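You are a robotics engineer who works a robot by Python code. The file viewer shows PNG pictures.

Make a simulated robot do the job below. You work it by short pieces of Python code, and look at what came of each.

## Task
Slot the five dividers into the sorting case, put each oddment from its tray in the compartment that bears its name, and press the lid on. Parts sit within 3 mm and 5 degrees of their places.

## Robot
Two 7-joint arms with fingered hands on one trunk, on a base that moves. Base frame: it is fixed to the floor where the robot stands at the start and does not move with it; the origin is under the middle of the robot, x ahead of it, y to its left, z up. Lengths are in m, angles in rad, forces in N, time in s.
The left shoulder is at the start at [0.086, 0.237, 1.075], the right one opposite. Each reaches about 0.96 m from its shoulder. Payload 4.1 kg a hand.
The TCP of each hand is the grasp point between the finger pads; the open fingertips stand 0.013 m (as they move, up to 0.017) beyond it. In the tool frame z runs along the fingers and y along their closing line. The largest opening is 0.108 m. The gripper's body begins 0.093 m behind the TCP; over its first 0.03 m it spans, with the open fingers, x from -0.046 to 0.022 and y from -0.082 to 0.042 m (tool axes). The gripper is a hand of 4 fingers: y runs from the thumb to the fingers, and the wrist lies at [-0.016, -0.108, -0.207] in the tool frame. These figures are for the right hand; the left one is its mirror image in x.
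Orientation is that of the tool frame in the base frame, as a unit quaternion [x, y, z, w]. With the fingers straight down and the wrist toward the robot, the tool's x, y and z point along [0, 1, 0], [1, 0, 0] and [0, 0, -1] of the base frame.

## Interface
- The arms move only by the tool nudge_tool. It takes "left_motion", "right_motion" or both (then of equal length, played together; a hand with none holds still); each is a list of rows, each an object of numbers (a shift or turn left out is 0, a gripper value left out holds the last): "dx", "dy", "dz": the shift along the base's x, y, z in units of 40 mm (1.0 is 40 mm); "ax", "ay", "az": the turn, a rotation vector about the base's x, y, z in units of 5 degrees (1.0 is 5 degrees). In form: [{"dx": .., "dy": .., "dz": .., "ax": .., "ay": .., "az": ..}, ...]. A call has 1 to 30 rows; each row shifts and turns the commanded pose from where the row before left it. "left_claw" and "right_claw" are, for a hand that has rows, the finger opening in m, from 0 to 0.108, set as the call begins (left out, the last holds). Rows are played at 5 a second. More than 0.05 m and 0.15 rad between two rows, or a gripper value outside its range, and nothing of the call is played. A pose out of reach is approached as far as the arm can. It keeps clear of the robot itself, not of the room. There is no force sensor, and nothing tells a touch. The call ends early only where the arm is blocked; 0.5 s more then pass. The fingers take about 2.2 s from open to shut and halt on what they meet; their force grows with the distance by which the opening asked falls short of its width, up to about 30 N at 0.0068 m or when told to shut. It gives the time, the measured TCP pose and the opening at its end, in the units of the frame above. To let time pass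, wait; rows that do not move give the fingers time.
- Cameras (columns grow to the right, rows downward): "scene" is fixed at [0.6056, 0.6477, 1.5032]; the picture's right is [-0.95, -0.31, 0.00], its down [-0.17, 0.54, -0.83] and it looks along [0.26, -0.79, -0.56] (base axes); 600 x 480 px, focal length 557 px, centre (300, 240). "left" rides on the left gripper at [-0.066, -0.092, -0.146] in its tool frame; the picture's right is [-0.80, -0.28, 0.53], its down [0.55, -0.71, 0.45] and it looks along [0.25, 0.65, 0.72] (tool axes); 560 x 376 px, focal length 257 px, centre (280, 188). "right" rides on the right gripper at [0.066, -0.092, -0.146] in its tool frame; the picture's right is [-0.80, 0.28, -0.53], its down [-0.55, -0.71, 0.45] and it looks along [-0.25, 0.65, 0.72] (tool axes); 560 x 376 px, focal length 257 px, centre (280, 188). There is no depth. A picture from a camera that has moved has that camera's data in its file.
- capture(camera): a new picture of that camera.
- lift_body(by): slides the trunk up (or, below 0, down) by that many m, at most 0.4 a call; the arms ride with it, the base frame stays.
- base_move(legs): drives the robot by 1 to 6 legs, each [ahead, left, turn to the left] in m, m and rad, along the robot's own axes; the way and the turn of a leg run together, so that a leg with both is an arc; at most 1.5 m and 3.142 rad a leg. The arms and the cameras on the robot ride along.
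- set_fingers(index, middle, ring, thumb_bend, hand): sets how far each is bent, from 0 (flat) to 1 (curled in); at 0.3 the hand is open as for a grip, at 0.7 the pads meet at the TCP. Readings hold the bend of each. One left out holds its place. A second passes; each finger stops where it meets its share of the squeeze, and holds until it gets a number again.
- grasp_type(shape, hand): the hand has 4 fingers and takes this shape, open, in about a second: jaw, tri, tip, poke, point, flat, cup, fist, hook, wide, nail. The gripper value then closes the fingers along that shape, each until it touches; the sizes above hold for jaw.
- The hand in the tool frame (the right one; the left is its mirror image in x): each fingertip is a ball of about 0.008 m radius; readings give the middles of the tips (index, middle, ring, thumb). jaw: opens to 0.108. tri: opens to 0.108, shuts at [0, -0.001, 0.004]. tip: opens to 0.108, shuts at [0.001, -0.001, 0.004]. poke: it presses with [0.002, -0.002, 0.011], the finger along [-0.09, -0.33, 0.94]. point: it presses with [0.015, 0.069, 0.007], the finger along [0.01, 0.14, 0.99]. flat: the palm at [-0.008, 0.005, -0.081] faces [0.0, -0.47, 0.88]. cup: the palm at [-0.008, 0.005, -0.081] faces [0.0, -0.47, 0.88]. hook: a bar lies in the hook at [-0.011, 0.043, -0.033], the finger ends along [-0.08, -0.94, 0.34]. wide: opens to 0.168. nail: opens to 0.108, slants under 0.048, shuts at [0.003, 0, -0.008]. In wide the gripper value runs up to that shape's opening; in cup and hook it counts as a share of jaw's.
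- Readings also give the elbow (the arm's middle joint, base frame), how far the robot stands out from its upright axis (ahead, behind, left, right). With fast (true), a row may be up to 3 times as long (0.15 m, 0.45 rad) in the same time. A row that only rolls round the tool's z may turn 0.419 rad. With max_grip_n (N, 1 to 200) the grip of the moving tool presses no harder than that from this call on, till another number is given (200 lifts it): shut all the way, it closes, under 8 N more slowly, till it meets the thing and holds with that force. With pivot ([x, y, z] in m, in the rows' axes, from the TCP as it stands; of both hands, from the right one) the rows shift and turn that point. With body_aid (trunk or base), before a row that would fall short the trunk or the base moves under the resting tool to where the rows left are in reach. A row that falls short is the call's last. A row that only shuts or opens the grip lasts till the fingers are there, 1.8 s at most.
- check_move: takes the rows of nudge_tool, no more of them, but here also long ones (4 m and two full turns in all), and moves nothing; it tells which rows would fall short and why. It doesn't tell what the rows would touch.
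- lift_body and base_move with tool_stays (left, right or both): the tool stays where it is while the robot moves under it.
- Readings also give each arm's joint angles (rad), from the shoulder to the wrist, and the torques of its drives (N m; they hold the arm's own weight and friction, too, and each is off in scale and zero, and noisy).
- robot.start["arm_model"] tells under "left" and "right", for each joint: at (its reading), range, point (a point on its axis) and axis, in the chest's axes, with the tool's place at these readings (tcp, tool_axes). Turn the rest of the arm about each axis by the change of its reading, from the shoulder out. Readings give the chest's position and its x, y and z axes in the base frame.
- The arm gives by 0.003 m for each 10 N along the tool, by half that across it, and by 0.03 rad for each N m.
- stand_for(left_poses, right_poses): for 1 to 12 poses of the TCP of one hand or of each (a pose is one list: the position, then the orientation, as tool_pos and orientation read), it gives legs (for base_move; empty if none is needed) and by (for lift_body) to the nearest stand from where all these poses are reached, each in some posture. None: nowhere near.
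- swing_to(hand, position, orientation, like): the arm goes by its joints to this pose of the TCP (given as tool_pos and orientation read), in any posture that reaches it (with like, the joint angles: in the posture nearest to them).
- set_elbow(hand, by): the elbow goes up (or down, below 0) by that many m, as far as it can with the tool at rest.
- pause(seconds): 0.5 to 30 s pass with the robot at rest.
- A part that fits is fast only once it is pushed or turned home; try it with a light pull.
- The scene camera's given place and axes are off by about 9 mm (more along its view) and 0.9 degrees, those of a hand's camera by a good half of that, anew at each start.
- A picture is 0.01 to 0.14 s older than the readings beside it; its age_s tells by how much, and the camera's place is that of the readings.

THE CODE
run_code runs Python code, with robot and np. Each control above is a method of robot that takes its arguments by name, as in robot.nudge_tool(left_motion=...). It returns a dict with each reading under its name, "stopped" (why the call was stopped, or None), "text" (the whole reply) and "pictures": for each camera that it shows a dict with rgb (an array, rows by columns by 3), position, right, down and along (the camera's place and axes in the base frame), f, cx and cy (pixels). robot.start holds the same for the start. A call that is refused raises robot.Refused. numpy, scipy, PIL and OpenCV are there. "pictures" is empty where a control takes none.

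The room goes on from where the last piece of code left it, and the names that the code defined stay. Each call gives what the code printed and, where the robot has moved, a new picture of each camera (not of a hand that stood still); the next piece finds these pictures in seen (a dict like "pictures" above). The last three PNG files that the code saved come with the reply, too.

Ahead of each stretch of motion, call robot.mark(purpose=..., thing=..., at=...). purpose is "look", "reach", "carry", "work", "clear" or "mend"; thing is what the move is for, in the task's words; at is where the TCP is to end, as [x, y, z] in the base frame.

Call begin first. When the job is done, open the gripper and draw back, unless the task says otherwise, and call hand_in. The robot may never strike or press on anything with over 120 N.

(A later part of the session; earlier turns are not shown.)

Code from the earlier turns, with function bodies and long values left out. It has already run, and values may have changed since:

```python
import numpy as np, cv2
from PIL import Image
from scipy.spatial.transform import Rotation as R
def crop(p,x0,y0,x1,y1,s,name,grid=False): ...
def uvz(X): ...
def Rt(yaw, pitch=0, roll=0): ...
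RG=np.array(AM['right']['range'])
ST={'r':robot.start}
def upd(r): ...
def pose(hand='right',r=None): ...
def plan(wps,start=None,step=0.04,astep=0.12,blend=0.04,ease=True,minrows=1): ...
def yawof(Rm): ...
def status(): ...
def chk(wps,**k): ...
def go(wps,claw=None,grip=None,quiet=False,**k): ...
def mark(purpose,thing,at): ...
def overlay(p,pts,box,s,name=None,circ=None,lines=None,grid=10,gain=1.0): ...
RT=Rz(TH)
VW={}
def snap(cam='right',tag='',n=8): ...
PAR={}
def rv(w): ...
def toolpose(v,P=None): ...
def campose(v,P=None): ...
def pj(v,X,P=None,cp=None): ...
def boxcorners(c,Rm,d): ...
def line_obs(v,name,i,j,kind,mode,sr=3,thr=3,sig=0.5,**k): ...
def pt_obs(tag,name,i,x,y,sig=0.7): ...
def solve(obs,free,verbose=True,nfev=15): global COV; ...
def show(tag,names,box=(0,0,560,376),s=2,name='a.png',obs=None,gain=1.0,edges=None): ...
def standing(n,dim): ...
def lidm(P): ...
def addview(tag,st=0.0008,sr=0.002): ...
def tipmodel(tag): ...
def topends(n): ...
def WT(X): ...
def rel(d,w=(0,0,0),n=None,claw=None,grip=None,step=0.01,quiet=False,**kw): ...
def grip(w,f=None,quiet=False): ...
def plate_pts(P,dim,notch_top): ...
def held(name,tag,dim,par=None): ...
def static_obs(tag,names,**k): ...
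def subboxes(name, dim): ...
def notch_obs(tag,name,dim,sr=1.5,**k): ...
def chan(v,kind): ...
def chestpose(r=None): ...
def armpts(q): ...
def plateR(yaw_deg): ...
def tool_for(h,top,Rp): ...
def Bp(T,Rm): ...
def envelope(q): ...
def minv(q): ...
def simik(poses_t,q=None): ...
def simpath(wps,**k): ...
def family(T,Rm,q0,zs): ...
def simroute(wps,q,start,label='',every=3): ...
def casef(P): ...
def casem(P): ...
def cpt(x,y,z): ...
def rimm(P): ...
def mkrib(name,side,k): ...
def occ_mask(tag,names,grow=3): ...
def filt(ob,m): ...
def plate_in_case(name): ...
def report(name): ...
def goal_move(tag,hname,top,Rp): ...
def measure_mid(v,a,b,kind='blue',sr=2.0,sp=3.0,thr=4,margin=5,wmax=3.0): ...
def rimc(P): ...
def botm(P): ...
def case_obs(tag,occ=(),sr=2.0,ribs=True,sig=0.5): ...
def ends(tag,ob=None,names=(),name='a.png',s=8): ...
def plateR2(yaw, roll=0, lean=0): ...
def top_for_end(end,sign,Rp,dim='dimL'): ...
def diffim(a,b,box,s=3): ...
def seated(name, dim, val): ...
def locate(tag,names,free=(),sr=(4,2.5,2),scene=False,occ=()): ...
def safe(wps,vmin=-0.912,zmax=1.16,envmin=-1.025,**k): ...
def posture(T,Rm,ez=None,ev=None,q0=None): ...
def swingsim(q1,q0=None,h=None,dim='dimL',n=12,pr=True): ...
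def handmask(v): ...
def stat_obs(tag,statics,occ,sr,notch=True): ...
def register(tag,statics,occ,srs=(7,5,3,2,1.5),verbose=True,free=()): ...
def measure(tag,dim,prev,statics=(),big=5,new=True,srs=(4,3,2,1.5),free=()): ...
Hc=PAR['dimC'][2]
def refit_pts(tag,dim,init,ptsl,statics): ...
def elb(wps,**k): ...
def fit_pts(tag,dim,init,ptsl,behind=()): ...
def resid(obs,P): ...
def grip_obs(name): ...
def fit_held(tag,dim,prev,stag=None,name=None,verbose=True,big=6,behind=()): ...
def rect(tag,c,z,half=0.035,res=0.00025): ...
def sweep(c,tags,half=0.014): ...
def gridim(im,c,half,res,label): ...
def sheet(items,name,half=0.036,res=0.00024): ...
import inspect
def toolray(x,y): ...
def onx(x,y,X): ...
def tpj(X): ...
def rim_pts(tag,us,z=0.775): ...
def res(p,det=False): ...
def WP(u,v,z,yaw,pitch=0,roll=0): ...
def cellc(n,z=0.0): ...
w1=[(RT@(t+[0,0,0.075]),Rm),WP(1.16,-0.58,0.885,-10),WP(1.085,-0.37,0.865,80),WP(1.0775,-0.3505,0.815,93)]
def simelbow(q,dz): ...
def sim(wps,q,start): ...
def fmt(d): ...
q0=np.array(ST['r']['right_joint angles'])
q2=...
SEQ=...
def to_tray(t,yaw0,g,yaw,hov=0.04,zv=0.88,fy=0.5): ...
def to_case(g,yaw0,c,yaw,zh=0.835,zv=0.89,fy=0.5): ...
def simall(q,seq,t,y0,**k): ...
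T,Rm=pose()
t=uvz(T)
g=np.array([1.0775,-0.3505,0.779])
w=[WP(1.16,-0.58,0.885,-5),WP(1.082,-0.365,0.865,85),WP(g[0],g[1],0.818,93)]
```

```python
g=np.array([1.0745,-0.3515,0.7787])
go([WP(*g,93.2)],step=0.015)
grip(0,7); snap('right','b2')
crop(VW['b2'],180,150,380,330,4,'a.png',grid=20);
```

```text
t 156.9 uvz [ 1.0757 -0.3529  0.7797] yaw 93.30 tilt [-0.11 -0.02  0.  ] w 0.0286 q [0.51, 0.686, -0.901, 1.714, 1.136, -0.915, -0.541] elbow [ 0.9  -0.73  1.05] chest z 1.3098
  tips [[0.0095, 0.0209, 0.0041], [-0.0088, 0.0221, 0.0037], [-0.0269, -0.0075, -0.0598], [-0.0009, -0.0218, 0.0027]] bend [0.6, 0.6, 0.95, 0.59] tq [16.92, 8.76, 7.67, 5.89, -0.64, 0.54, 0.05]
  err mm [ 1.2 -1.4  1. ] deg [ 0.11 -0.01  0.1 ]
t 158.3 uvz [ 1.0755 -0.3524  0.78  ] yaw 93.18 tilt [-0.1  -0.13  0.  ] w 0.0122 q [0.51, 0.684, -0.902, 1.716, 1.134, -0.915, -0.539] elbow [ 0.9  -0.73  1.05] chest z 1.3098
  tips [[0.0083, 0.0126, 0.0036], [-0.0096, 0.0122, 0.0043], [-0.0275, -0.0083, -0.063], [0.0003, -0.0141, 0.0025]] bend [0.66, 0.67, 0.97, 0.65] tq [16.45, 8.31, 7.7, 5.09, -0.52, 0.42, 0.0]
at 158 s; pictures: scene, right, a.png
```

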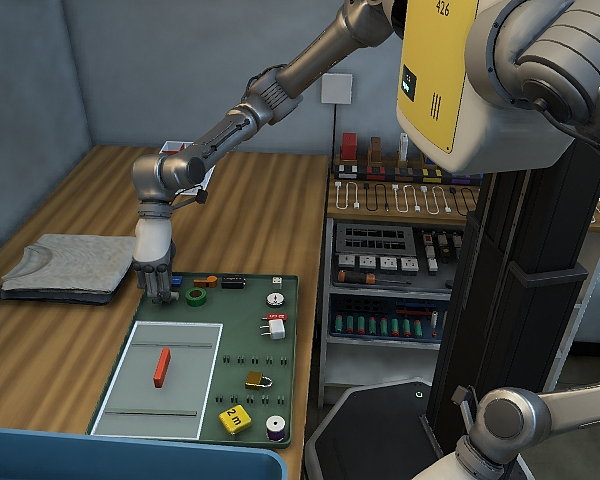

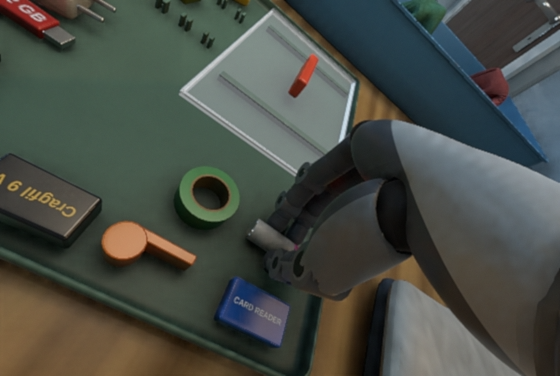

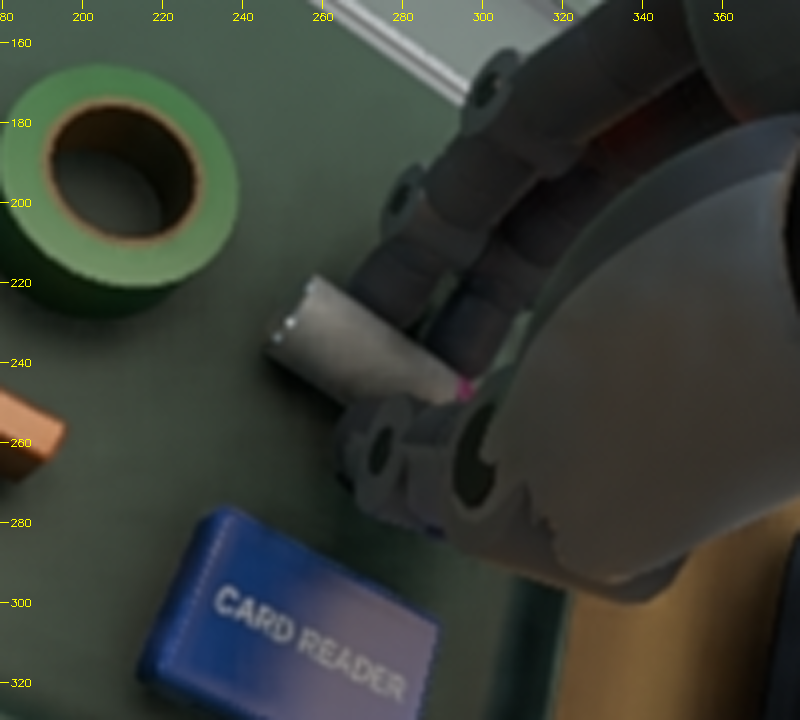

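```python
c=cellc('balm',0.812); mark('carry','lip balm',RT@c)
rel([0,0,0.02],step=0.007); snap('right','b3')
a=crop(VW['b2'],220,190,330,290,5,'a.png',grid=20); b=crop(VW['b3'],220,190,330,290,5,'a.png',grid=20); Image.fromarray(np.clip(np.hstack([a,b])*1.4,0,255).astype(np.uint8)).save('a.png')
t=uvz(pose()[0]); w=to_case(t-[0,0,0.02],93,c,-25); print(elb(w))
for fy in (0.35,0.5,0.7):
  for zv in (0.87,0.9): print(fy,zv,fmt(sim(to_case(t-[0,0,0.02],93,c,-25,fy=fy,zv=zv),None,pose())[1]))
for dz in (-0.04,-0.06): print(dz,fmt(sim(w,simelbow(ST['r']['right_joint angles'],dz),pose())[1]))
```

```text
t 159.4 uvz [ 1.0757 -0.3519  0.7988] yaw 93.18 tilt [-0.1  -0.13  0.  ] w 0.0106 q [0.518, 0.707, -0.888, 1.765, 1.134, -0.941, -0.503] elbow [ 0.91 -0.74  1.06] chest z 1.3098
  tips [[0.0101, 0.0122, 0.0041], [-0.0095, 0.0121, 0.005], [-0.0269, -0.0057, -0.0696], [0.0003, -0.0141, 0.0025]] bend [0.66, 0.67, 1.0, 0.65] tq [18.49, 8.49, 8.24, 4.94, -0.53, 0.53, -0.06]
(22, np.float64(-0.926), np.float64(1.14), [0.75, -0.91, 1.11], np.float64(0.57))
0.35 0.87 n=23 E=[0.75, -0.91, 1.11] vmin=-0.931 zo=1.15 zmin=1.07 env=-1.024 mg=0.63 j=4 err=0.0
0.35 0.9 n=23 E=[0.75, -0.91, 1.11] vmin=-0.936 zo=1.17 zmin=1.07 env=-1.024 mg=0.6 j=4 err=0.0
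0.5 0.87 n=22 E=[0.75, -0.9, 1.1] vmin=-0.922 zo=1.13 zmin=1.07 env=-1.024 mg=0.6 j=4 err=0.0
0.5 0.9 n=22 E=[0.75, -0.91, 1.11] vmin=-0.927 zo=1.14 zmin=1.07 env=-1.024 mg=0.56 j=4 err=0.0
0.7 0.87 n=23 E=[0.75, -0.9, 1.1] vmin=-0.913 zo=1.11 zmin=1.07 env=-1.024 mg=0.56 j=4 err=0.0
0.7 0.9 n=23 E=[0.75, -0.9, 1.1] vmin=-0.917 zo=1.12 zmin=1.07 env=-1.024 mg=0.51 j=4 err=0.0
-0.04 n=22 E=[0.75, -0.87, 1.06] vmin=-0.883 zo=1.07 zmin=1.03 env=-1.024 mg=0.58 j=4 err=0.0
-0.06 n=22 E=[0.76, -0.84, 1.03] vmin=-0.85 zo=0 zmin=1.0 env=-1.025 mg=0.59 j=4 err=0.0
at 159 s; pictures: scene, right, a.png
```

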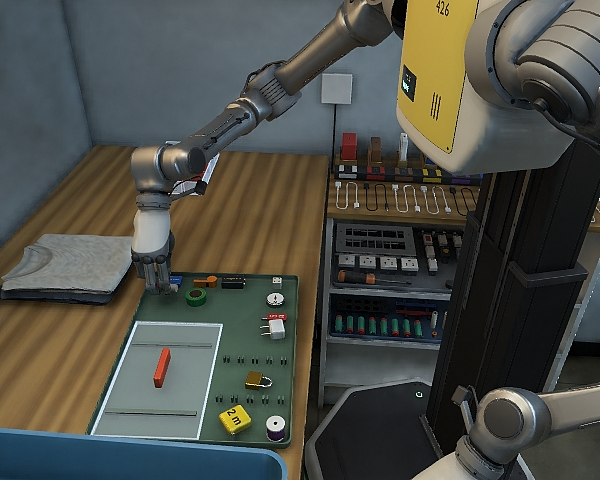

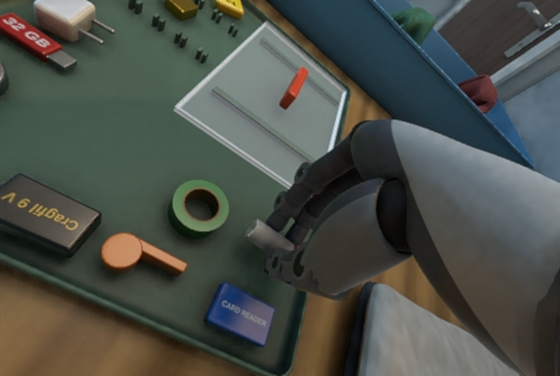

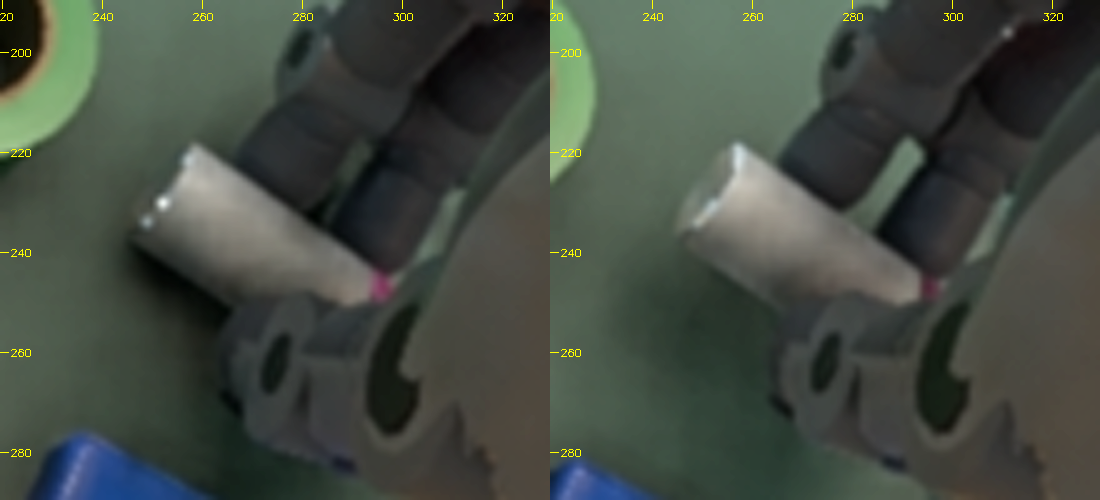

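```python
w=to_case(t-[0,0,0.03],93,c,-27,fy=0.75,zv=0.87,zh=0.83); print(fmt(sim(w,None,pose())[1]))
if safe(w,vmin=-0.915) and chk(w):
    go(w); snap('right','b4'); crop(VW['b4'],100,100,400,376,3,'a.png',grid=20)
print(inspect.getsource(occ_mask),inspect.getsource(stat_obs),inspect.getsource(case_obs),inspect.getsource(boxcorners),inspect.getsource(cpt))
```

```text
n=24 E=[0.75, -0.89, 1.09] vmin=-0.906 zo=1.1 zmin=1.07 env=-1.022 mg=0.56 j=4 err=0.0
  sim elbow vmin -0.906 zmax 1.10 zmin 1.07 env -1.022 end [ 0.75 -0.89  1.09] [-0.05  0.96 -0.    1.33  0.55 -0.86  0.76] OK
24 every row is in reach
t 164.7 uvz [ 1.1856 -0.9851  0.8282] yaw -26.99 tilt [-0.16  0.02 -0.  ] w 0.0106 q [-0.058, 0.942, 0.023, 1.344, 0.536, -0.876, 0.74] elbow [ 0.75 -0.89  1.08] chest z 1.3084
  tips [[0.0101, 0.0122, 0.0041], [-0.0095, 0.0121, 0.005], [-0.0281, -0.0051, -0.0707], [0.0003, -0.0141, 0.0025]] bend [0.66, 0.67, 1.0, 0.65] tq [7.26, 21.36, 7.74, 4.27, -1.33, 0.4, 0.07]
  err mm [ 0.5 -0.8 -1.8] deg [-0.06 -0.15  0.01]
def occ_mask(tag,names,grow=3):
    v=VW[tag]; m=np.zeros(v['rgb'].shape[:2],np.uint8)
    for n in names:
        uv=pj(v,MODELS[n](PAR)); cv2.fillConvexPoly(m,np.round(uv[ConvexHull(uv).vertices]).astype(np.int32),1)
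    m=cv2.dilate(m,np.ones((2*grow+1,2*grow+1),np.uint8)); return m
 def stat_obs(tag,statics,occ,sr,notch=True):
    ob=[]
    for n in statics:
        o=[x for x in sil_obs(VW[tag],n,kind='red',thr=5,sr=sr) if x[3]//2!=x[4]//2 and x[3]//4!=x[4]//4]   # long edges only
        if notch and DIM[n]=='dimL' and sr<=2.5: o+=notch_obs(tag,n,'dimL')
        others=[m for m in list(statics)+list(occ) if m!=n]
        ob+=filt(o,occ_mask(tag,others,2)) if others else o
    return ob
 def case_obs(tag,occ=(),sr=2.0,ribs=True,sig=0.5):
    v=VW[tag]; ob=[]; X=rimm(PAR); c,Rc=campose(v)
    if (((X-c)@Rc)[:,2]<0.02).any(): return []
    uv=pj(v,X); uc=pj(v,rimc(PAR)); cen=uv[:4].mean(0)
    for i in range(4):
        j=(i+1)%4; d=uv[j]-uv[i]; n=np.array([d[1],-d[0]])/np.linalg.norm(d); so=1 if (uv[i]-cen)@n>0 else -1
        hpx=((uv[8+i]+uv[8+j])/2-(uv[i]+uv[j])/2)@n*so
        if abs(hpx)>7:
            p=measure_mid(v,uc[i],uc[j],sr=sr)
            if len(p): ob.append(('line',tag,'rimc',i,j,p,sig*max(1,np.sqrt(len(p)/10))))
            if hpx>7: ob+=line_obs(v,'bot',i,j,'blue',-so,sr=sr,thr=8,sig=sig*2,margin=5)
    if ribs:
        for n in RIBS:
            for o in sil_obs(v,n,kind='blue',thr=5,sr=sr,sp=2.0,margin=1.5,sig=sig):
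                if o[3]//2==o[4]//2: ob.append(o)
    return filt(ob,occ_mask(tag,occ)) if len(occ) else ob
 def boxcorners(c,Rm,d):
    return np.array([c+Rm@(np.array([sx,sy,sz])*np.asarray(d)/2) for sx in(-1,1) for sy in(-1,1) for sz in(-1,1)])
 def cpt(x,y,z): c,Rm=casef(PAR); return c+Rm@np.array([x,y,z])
at 165 s; pictures: scene, right, a.png
```

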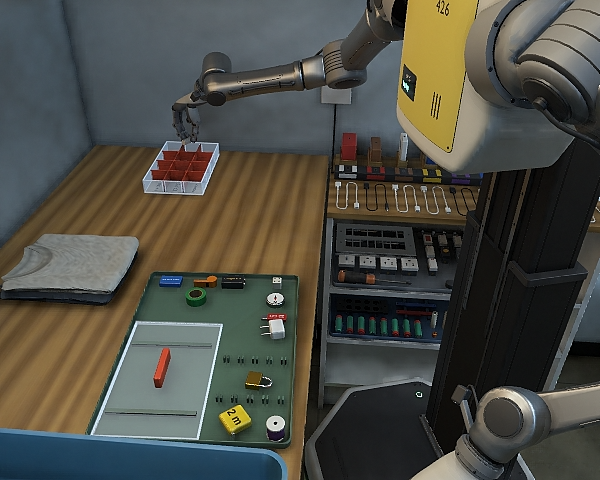

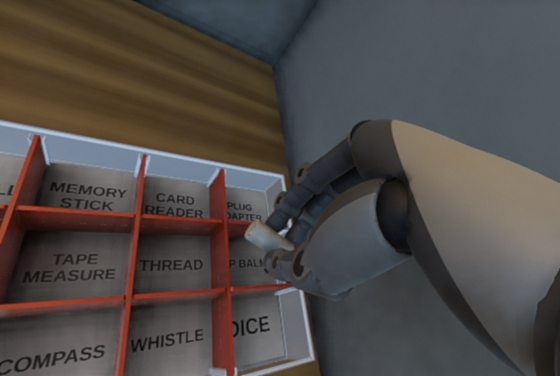

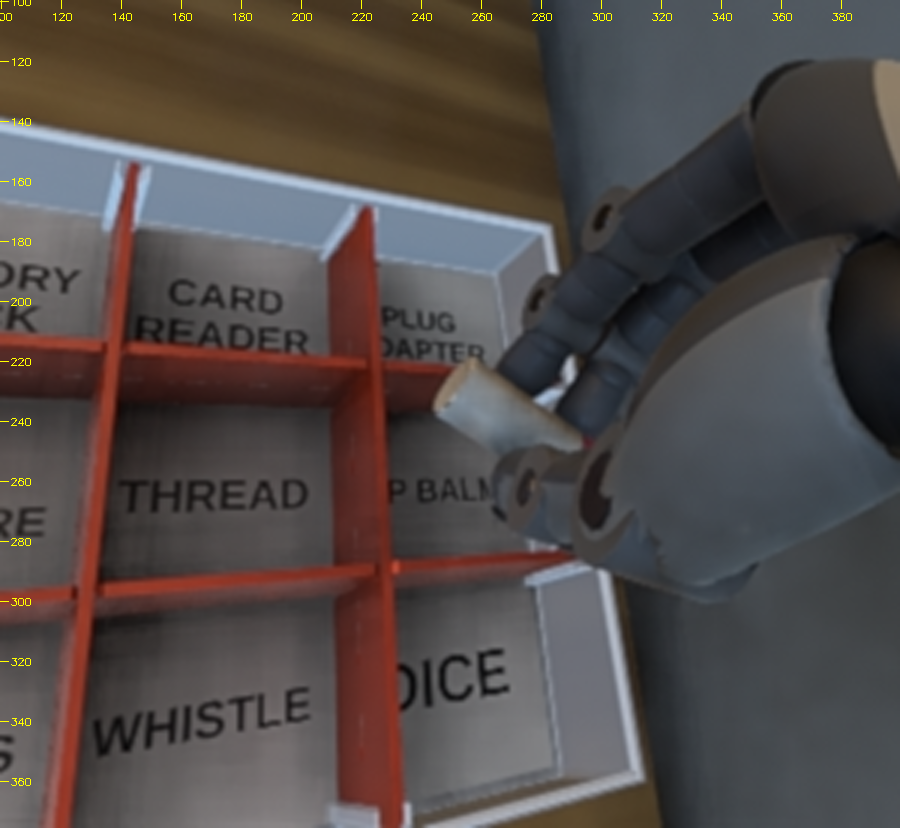

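```python
ZR=Hc; ZD=Hc-0.0015
BOX=[((s*0.025,0,ZD/2),(0.0015,0.12,ZD/2)) for s in(-1,1)]+[((0,y,ZD/2),(0.075,0.0015,ZD/2)) for y in(-0.06,0,0.06)]
BOX+=[((s*0.0764,0,ZR/2),(0.0015,0.1229,ZR/2)) for s in(-1,1)]+[((0,s*0.1214,ZR/2),(0.0779,0.0015,ZR/2)) for s in(-1,1)]
BOX+=[((s*0.025,k*0.118,ZD/2),(0.0039,0.002,ZD/2)) for s in(-1,1) for k in(-1,1)]+[((k*0.073,y,ZD/2),(0.002,0.0039,ZD/2)) for y in(-0.06,0,0.06) for k in(-1,1)]
def casedist(X):
    c,Rm=casef(PAR); Y=(np.asarray(X)-c)@Rm
    return np.min([np.linalg.norm(np.maximum(np.abs(Y-b),h)-h,axis=-1) for b,h in ((np.array(b),np.array(h)) for b,h in BOX)],0)
def fingers(w,shape='tri',yc=0.0):
    y0=w/2+0.0075; S=[]
    for x in ((0.0095,-0.009) if shape=='tri' else (0.001,)):
        P=np.array([[x,y0,0.0042],[x,y0+0.009,-0.0115],[x,y0+0.023,-0.033]])
        for i,(r0,r1) in enumerate(((0.0075,0.009),(0.009,0.009))):
            for s in np.linspace(0,1,7): S.append([*(P[i]*(1-s)+P[i+1]*s),r0+(r1-r0)*s])
    P=np.array([[0,-y0,0.003],[0,-y0-0.011,-0.02],[0,-y0-0.017,-0.046]])
    for i,(r0,r1) in enumerate(((0.008,0.010),(0.010,0.012))):
        for s in np.linspace(0,1,7): S.append([*(P[i]*(1-s)+P[i+1]*s),r0+(r1-r0)*s])
    S=np.array(S); S[:,1]+=yc; return S
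def zmin(uv,yaw,w,shape='tri',m=0.0015,pitch=0):
    S=fingers(w,shape); Rm=RT.T@Rt(yaw,pitch)
    for z in np.arange(0.825,0.78,-0.0005):
        if (casedist(np.array([uv[0],uv[1],z])+S[:,:3]@Rm.T)-S[:,3]).min()<m: return round(z+0.0005,4)
def gridshow(tag,box=(60,60,420,376),s=3,name='a.png',extra=()):
    v=VW[tag]; L=[]
    for x in (-0.0265,-0.0235,0.0235,0.0265): L+=[(cpt(x,y,ZD),cpt(x,y+0.03,ZD)) for y in np.arange(-0.12,0.119,0.03)]
    for y in (-0.0615,-0.0585,-0.0015,0.0015,0.0585,0.0615): L+=[(cpt(x,y,ZD),cpt(x+0.03,y,ZD)) for x in np.arange(-0.075,0.074,0.03)]
    for x in (-0.0779,0.0779): L+=[(cpt(x,y,ZR),cpt(x,y+0.2458/8,ZR)) for y in np.arange(-0.1229,0.12,0.2458/8)]
    for y in (-0.1229,0.1229): L+=[(cpt(x,y,ZR),cpt(x+0.1558/5,y,ZR)) for x in np.arange(-0.0779,0.07,0.1558/5)]
    c,Rc=campose(v); L=[(pj(v,a),pj(v,b)) for a,b in list(L)+list(extra) if min(((a-c)@Rc)[2],((b-c)@Rc)[2])>0.03]
    return overlay(v,[],box,s,name,lines=L,gain=1.3,grid=20)
def cyl(c,ax,r,L,n=16):
    ax=np.asarray(ax,float)/np.linalg.norm(ax); a=np.cross(ax,[0.3,0.5,0.81]); a/=np.linalg.norm(a); b=np.cross(ax,a); th=np.linspace(0,2*np.pi,n+1); o=[]
    for s in(-1,1):
        P=c+s*ax*L/2+r*(np.cos(th)[:,None]*a+np.sin(th)[:,None]*b); o+=[(P[i],P[i+1]) for i in range(n)]
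    return o
T2,R2=toolpose(VW['b2']); hb=R2.T@(np.array([1.0745,-0.3515,0.7745])-T2); print('in hand',hb*1000)
T4,R4=toolpose(VW['b4'])
gridshow('b4',extra=cyl(T4+R4@np.array([hb[0],-0.0008,hb[2]]),R4[:,0],0.008,0.049))
for w_ in (0.018,0.02,0.022): print(w_,zmin(c,-27,w_))
```

```text
in hand [0.789  0.5092 5.7038]
0.018 0.812
0.02 0.8125
0.022 0.8125
at 165 s; pictures: a.png
```

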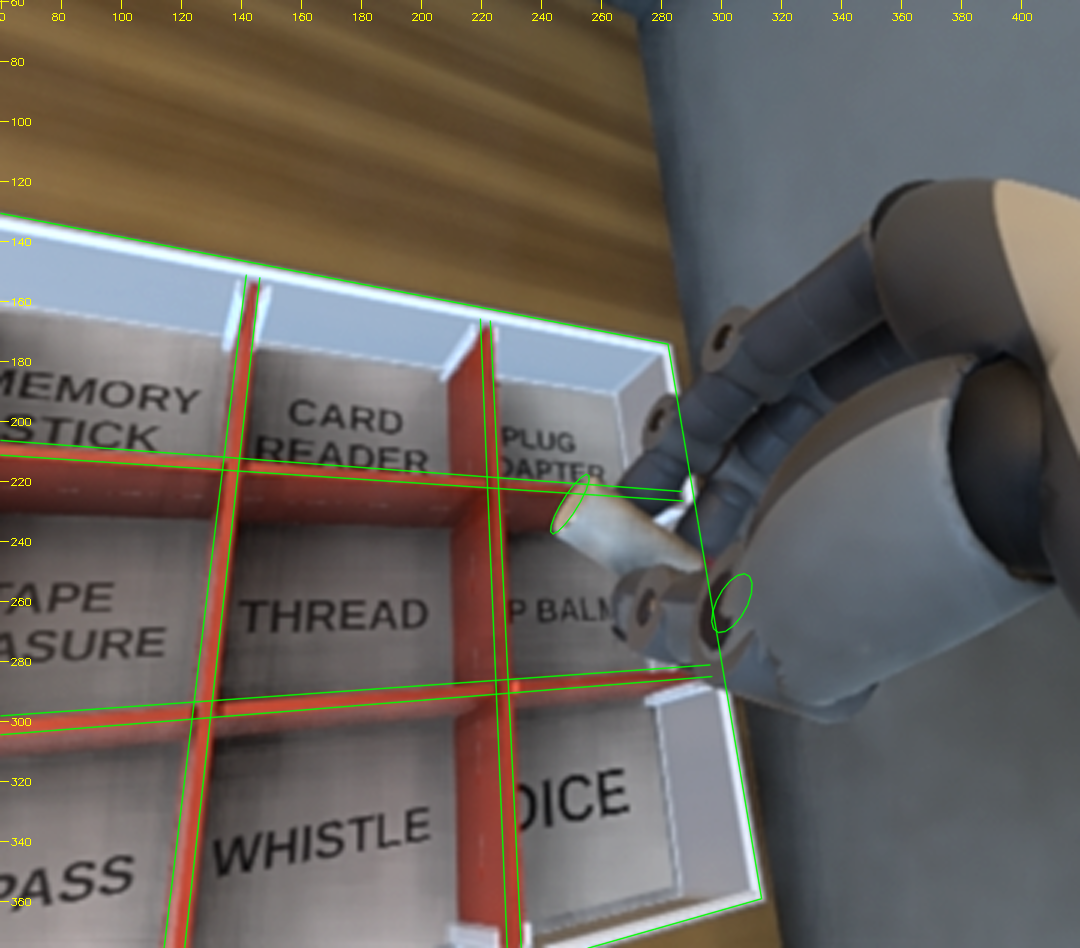

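```python
def objclear(uv,yaw,pts):
    X=np.array([uv[0],uv[1],0.785])+np.c_[pts[:,:2],np.zeros(len(pts))]@(RT.T@Rt(yaw)).T; return casedist(X).min()
def rectpts(cx,cy,a,b,ang=0,r=0.0):
    s=np.linspace(-1,1,9); P=np.r_[np.c_[s*a/2,s*0+b/2],np.c_[s*a/2,s*0-b/2],np.c_[s*0+a/2,s*b/2],np.c_[s*0-a/2,s*b/2]]
    if r: 
        k=np.clip(P,[-a/2+r,-b/2+r],[a/2-r,b/2-r]); d=P-k; P=k+d/np.maximum(np.linalg.norm(d,axis=1,keepdims=True),r)*r
    A=np.radians(ang); return P@np.array([[np.cos(A),np.sin(A)],[-np.sin(A),np.cos(A)]])+[cx,cy]
def circpts(cx,cy,r): th=np.linspace(0,2*np.pi,32,endpoint=False); return np.c_[cx+r*np.cos(th),cy+r*np.sin(th)]
def best(n,yaw,pts,w,shape='tri',need=0.003,rng=0.012):
    c=cellc(n); o=[]; off=((RT.T@Rt(yaw))@np.r_[(pts.min(0)+pts.max(0))/2,0])[:2]
    for du in np.arange(-rng,rng+1e-6,0.001):
        for dv in np.arange(-rng,rng+1e-6,0.001):
            p=c[:2]-off+[du,dv]; k=objclear(p,yaw,pts); 
            if k>0.0005: o.append((k,p))
    km=max(k for k,p in o); o=[(k,p) for k,p in o if k>=min(need,km-0.0003)]; o=o[::max(1,len(o)//60)]
    o=[(zmin(p,yaw,w,shape),k,p) for k,p in o]; z,k,p=min(o,key=lambda x:x[0]-0.6*x[1]); print(n,'yaw',yaw,'max clear %.1f'%(km*1e3),'-> clear %.1f'%(k*1e3),'z',z,'at',p.round(4)); return np.r_[p,z]
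P=best('balm',-27,rectpts(0,-0.0008,0.050,0.017),0.020)
go([WP(*(P+[0,0,-0.0005]),-27)],step=0.012); snap('right','b5'); gridshow('b5')
```

```text
balm yaw -27 max clear 3.2 -> clear 3.0 z 0.812 at [ 1.1848 -0.9846]
t 165.7 uvz [ 1.1851 -0.9842  0.8127] yaw -26.99 tilt [-0.07  0.09 -0.  ] w 0.0106 q [-0.045, 0.918, 0.009, 1.304, 0.52, -0.843, 0.733] elbow [ 0.75 -0.89  1.08] chest z 1.3084
  tips [[0.0101, 0.0122, 0.0041], [-0.0095, 0.0121, 0.005], [-0.0281, -0.0051, -0.0707], [0.0003, -0.0141, 0.0025]] bend [0.66, 0.67, 1.0, 0.65] tq [8.25, 21.28, 7.98, 3.98, -1.42, 0.55, 0.03]
  err mm [0.2 0.4 1.2] deg [ 0.05 -0.1   0.01]
at 166 s; pictures: scene, right, a.png
```

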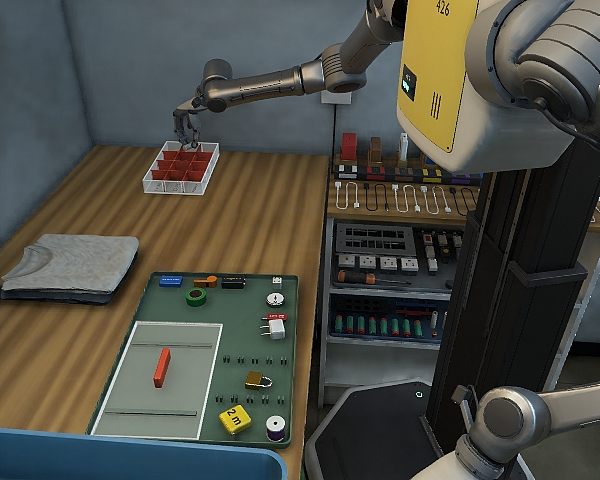

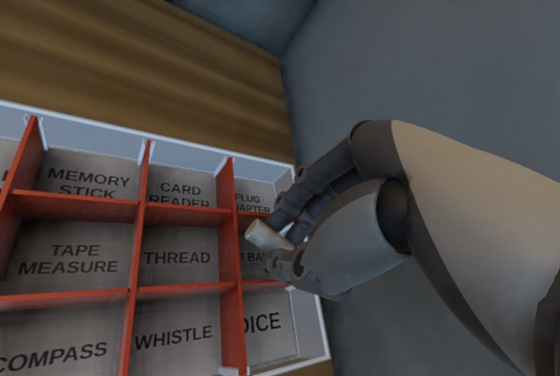

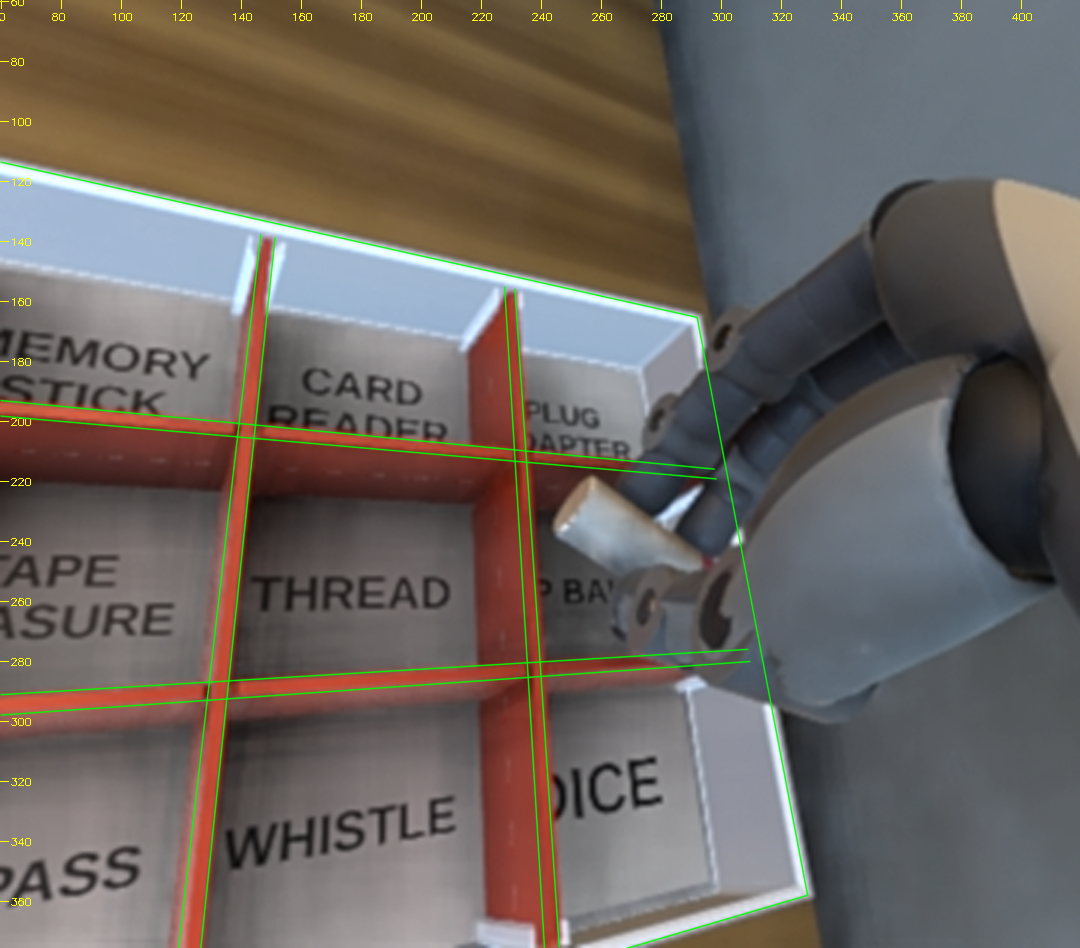

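```python
T,Rm=pose(); mark('clear','lip balm',T+[0,0,0.05])
grip(0.021); snap('right','b6'); crop(VW['b6'],160,150,380,330,4,'a.png',grid=20);
sheet([('tape',(1.0135,-0.354),0.782,['b1','b2','b3','S3b']),('whistle',(1.005,-0.403),0.781,['b1','b2','b3','S3b']),('cell',(0.95,-0.409),0.782,['b1','b2','b3','S3b']),('reader',(1.077,-0.401),0.777,['b1','b2','b3','H'])],'b.png')
for n,c_,h in (('tape',(1.0135,-0.354),0.022),('whistle',(0.995,-0.404),0.014),('cell',(0.95,-0.409),0.012),('reader',(1.077,-0.401),0.012)):
    print(n,sweep(c_,['b1','b2','b3','S3b','S3a','A','H'],h))
```

```text
t 167.2 uvz [ 1.1851 -0.9842  0.813 ] yaw -26.99 tilt [-0.16  0.02 -0.  ] w 0.0212 q [-0.045, 0.918, 0.01, 1.304, 0.52, -0.843, 0.733] elbow [ 0.75 -0.89  1.08] chest z 1.3084
  tips [[0.0099, 0.0184, 0.0035], [-0.0086, 0.0186, 0.0042], [-0.0272, -0.0087, -0.0612], [-0.0012, -0.0173, 0.0029]] bend [0.62, 0.62, 0.96, 0.62] tq [7.79, 21.79, 7.63, 4.05, -1.3, 0.49, 0.02]
tape (np.float64(0.782), np.float32(0.75))
whistle (np.float64(0.781), np.float32(0.82))
cell (np.float64(0.782), np.float32(0.67))
reader (np.float64(0.776), np.float32(0.83))
at 167 s; pictures: scene, right, a.png, b.png
```

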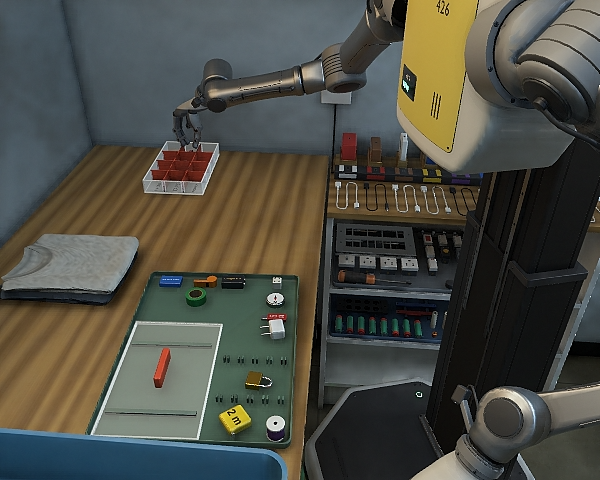

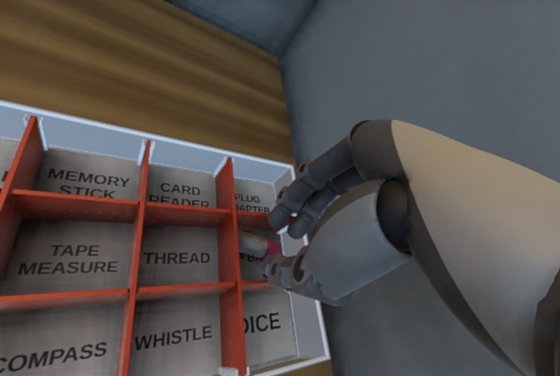

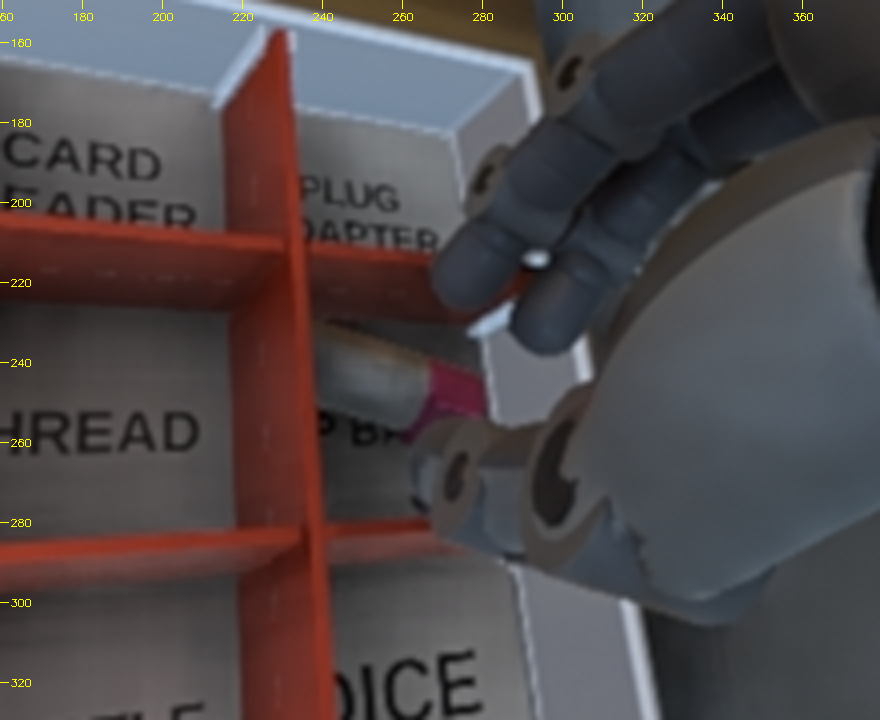

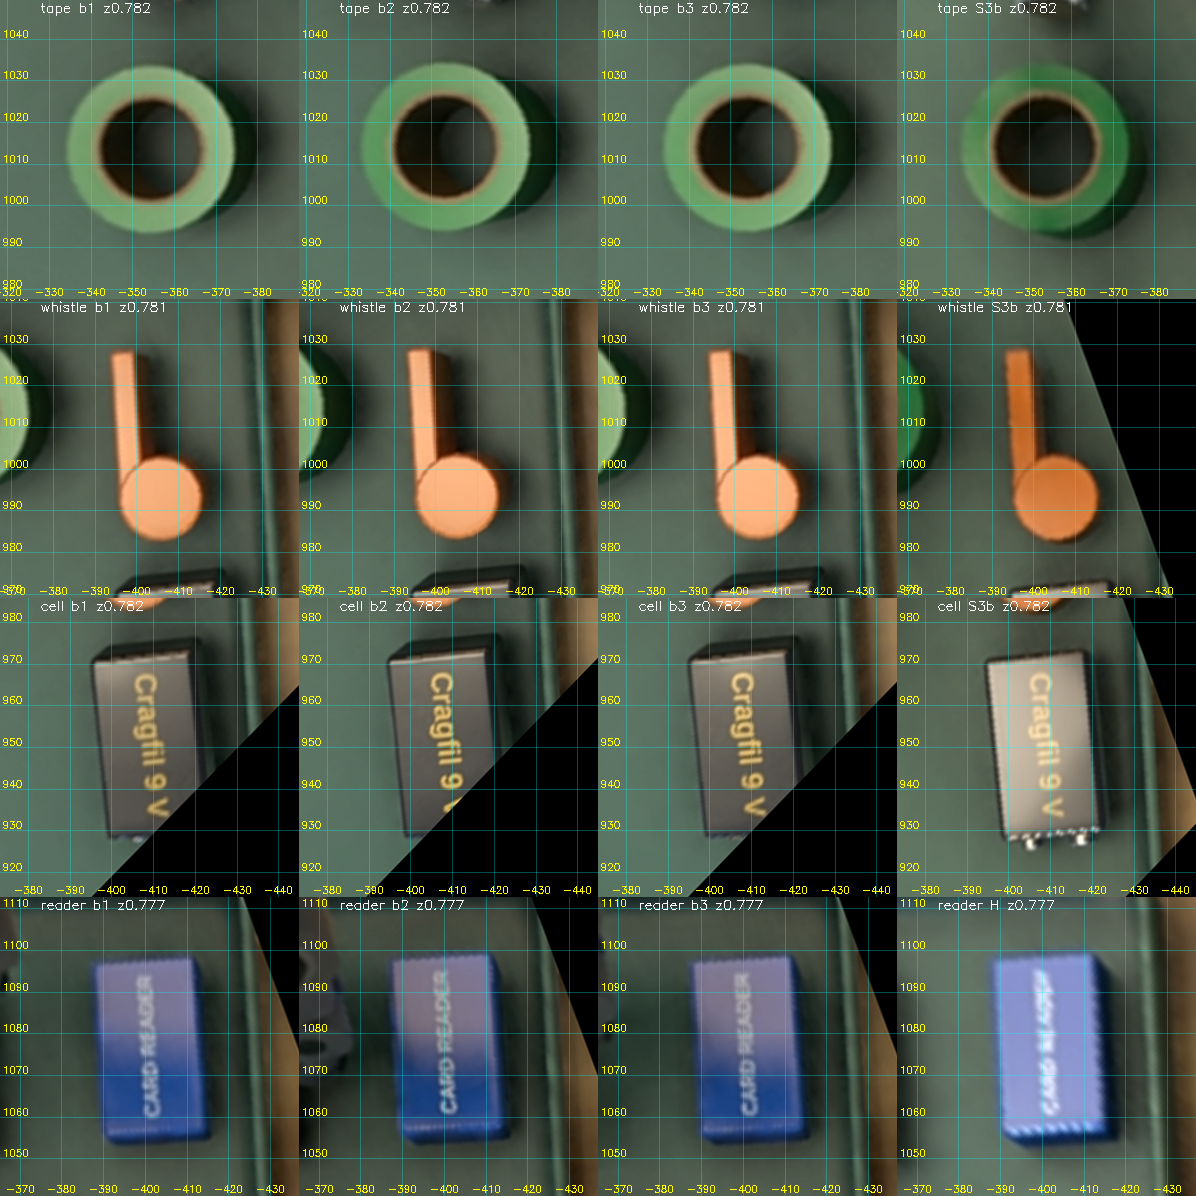

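```python
def yawnow(): return yawof(pose()[1])
def route(kind,target,yaw,lift=0.045,hov=0.035,zvs=(0.87,0.90),fys=(0.35,0.5,0.65,0.8),dus=(0.0,0.04),verbose=False):
    t=uvz(pose()[0]); y0=yawnow(); o=[]
    for zv in zvs:
        for fy in fys:
            for du in dus:
                a=t+[0,0,lift]; e=np.array([target[0],target[1],target[2]+hov]); b=e+[0,0,0.025]
                m=np.array([0.5*(a[0]+b[0])+du,0.5*(a[1]+b[1]),zv])
                w=[(RT@a,pose()[1]),WP(*m,y0+(yaw-y0)*fy),WP(*b,yaw),WP(*e,yaw)]
                q,d=sim(w,None,pose())
                cost=d['n']*0.02+max(0,-0.89-d['vmin'])*40+max(0,d['E'][2]-1.05)*4+max(0,0.96-d['zmin'])*5+max(0,0.25-d['mg'])*2+max(0,-1.02-d['env'])*50+d['err']*500+abs(fy-0.5)*0.2+du*1
                o.append((cost,w,d,(zv,fy,du)))
    o.sort(key=lambda x:x[0]); print(o[0][3],fmt(o[0][2])); return o[0][1]
def reach(name,g,yaw,w_,tag,**k):
    w=route('tray',g,yaw,**k)
    if not(safe(w,vmin=-0.915) and chk(w)): return False
    mark('reach',name,RT@np.asarray(g)); r=go(w,claw=w_); snap('right',tag); return r is not None and not r.get('stopped')
def down(g,yaw,f,tag,step=0.013):
    r=go([WP(g[0],g[1],g[2]-0.0007,yaw)],step=step)
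    if r is None or r.get('stopped'): return
    grip(0,f); snap('right',tag)
g=np.array([1.0143,-0.3538,0.7812])
if reach('tape',g,0,0.049,'t1'):
    down(g,0,7,'t2'); crop(VW['t2'],180,150,380,330,4,'a.png',grid=20)
```

```text
(0.9, 0.35, 0.0) n=21 E=[0.75, -0.66, 0.95] vmin=-0.9 zo=1.09 zmin=0.95 env=-1.022 mg=0.33 j=4 err=0.0
  sim elbow vmin -0.900 zmax 1.09 zmin 0.95 env -1.022 end [ 0.75 -0.66  0.95] [ 0.17  0.3  -0.86  1.92 -0.28 -1.57  1.21] OK
21 every row is in reach
t 172.5 uvz [ 1.0149 -0.3551  0.8149] yaw -0.10 tilt [ 0.11 -0.23 -0.  ] w 0.0474 q [0.157, 0.304, -0.855, 1.932, -0.291, -1.569, 1.203] elbow [ 0.75 -0.66  0.95] chest z 1.3094
  tips [[0.0095, 0.0323, 0.0043], [-0.0096, 0.0321, 0.004], [-0.0269, -0.0082, -0.0604], [-0.0029, -0.0328, 0.0021]] bend [0.52, 0.52, 0.95, 0.53] tq [9.64, 1.28, 3.02, 7.25, -1.55, 0.26, 0.02]
  err mm [ 0.6 -1.3 -1.3] deg [-0.23  0.11 -0.1 ]
t 173.9 uvz [ 1.0128 -0.3524  0.7812] yaw -0.10 tilt [ 0.11 -0.23 -0.  ] w 0.0474 q [0.141, 0.304, -0.88, 1.841, -0.312, -1.478, 1.251] elbow [ 0.74 -0.66  0.94] chest z 1.3098
  tips [[0.0095, 0.0323, 0.0043], [-0.0096, 0.0321, 0.004], [-0.0269, -0.0082, -0.0604], [-0.0029, -0.0328, 0.0021]] bend [0.52, 0.52, 0.95, 0.53] tq [9.58, 1.21, 2.86, 7.97, -1.71, 0.25, 0.1]
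  err mm [-1.5  1.4  0.7] deg [-0.23  0.11 -0.1 ]
t 175.4 uvz [ 1.0128 -0.3525  0.7813] yaw -0.10 tilt [ 0.11 -0.23 -0.  ] w 0.0329 q [0.14, 0.304, -0.88, 1.841, -0.312, -1.478, 1.251] elbow [ 0.74 -0.66  0.94] chest z 1.3098
  tips [[0.009, 0.0234, 0.0049], [-0.0096, 0.024, 0.0033], [-0.0272, -0.0071, -0.0649], [-0.0017, -0.0253, 0.0029]] bend [0.58, 0.58, 0.98, 0.57] tq [9.58, 0.66, 2.43, 7.58, -1.64, 0.17, 0.01]
at 175 s; pictures: scene, right, a.png
```

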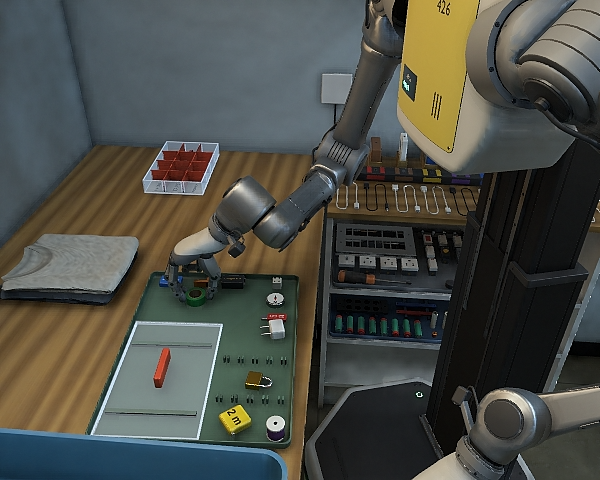

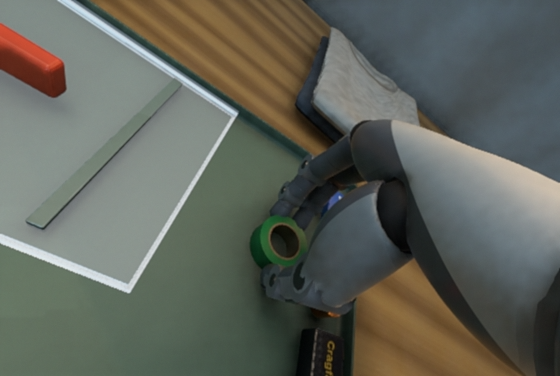

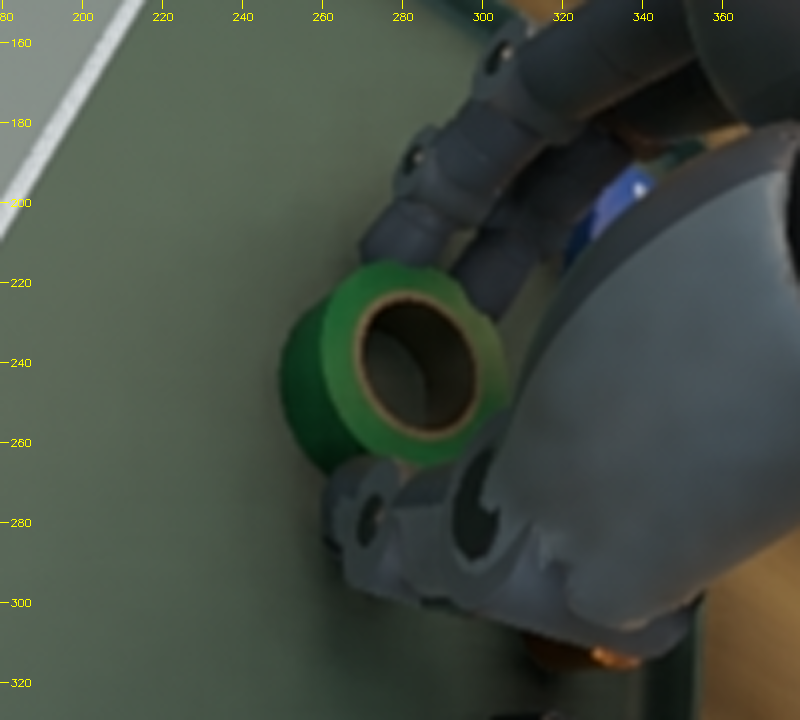

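```python
_go=go
def go(wps,**k):
    T,Rm=pose(); L=ST.get('tgt')
    if L is not None and np.linalg.norm(T-L[0])<0.004 and 'start' not in k:
        dr=R.from_matrix(Rm@L[1].T).as_rotvec()
        k['start']=(L[0]+0.4*(T-L[0]),rv(0.4*dr)@L[1] if np.linalg.norm(dr)<0.02 else Rm)
    r=_go(wps,**k)
    if r is not None: ST['tgt']=wps[-1] if not r.get('stopped') else None
    return r
def inhand(tag,ztop,name='a.png',half=0.036,res=0.00012,pts=None):
    # view rectified onto the tool plane z=ztop; picture: up=+y (fingers), left=+x
    v=VW[tag]; n=int(2*half/res); a=(np.arange(n)-(n-1)/2)*res; Y,X=np.meshgrid(-a,-a,indexing='ij')
    uv=tpj(np.stack([X,Y,np.full_like(X,ztop)],-1)).astype(np.float32); im=np.clip(cv2.remap(v['rgb'],uv[...,0],uv[...,1],cv2.INTER_CUBIC)*1.4,0,255).astype(np.uint8)
    im=gridim(im,(0,0),half,res,tag)
    if pts is not None:
        for x,y in pts: cv2.circle(im,(int(round((n-1)/2-x/res)),int(round((n-1)/2-y/res))),2,(255,0,255),-1)
    if name: Image.fromarray(im).save(name)
    return im
def carry(name,P,yaw,tag,hov=0.018,lift=0.055,**k):
    w=route('case',P,yaw,lift=lift,hov=hov,**k)
    if not(safe(w,vmin=-0.915) and chk(w)): return False
    mark('carry',name,RT@np.asarray(P)); r=go(w); snap('right',tag); return r is not None and not r.get('stopped')
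pts=circpts(0,0,0.020)
for yw in (0,-30,-45,-88): P=best('tape',yw,pts,0.040,need=0.0035,rng=0.006)
P=best('tape',-40,pts,0.040,need=0.0035,rng=0.006)
if carry('tape',P,-40,'t3'):
    Image.fromarray(np.hstack([inhand('t2',-0.0007,None,pts=pts),inhand('t3',-0.0007,None,pts=pts)])).save('a.png'); gridshow('t3',name='b.png')
```

```text
tape yaw 0 max clear 3.5 -> clear 3.5 z 0.813 at [ 1.1791 -0.803 ]
tape yaw -30 max clear 3.5 -> clear 3.5 z 0.813 at [ 1.1791 -0.803 ]
tape yaw -45 max clear 3.5 -> clear 3.5 z 0.813 at [ 1.1791 -0.803 ]
tape yaw -88 max clear 3.5 -> clear 3.4 z 0.813 at [ 1.1791 -0.805 ]
tape yaw -40 max clear 3.5 -> clear 3.5 z 0.813 at [ 1.1791 -0.803 ]
(0.87, 0.5, 0.0) n=17 E=[0.76, -0.82, 1.02] vmin=-0.829 zo=0 zmin=0.95 env=-0.904 mg=0.37 j=6 err=0.0
  sim elbow vmin -0.829 zmax 1.03 zmin 0.95 env -0.904 end [ 0.76 -0.82  1.02] [ 0.03  0.72 -0.13  1.65  0.12 -1.33  1.22] OK
17 every row is in reach
t 180.1 uvz [ 1.1795 -0.8019  0.8308] yaw -39.65 tilt [-0.24  0.39 -0.  ] w 0.0323 q [0.019, 0.719, -0.119, 1.667, 0.113, -1.325, 1.223] elbow [ 0.75 -0.82  1.02] chest z 1.3109
  tips [[0.0104, 0.0232, 0.0047], [-0.0096, 0.024, 0.0033], [-0.0278, -0.0053, -0.0701], [-0.0017, -0.0253, 0.0029]] bend [0.59, 0.58, 1.0, 0.58] tq [9.65, 15.9, 7.15, 5.66, -1.57, 0.18, -0.01]
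  err mm [ 0.4  1.1 -0.2] deg [ 0.14 -0.44  0.35]
at 180 s; pictures: scene, right, a.png, b.png
```

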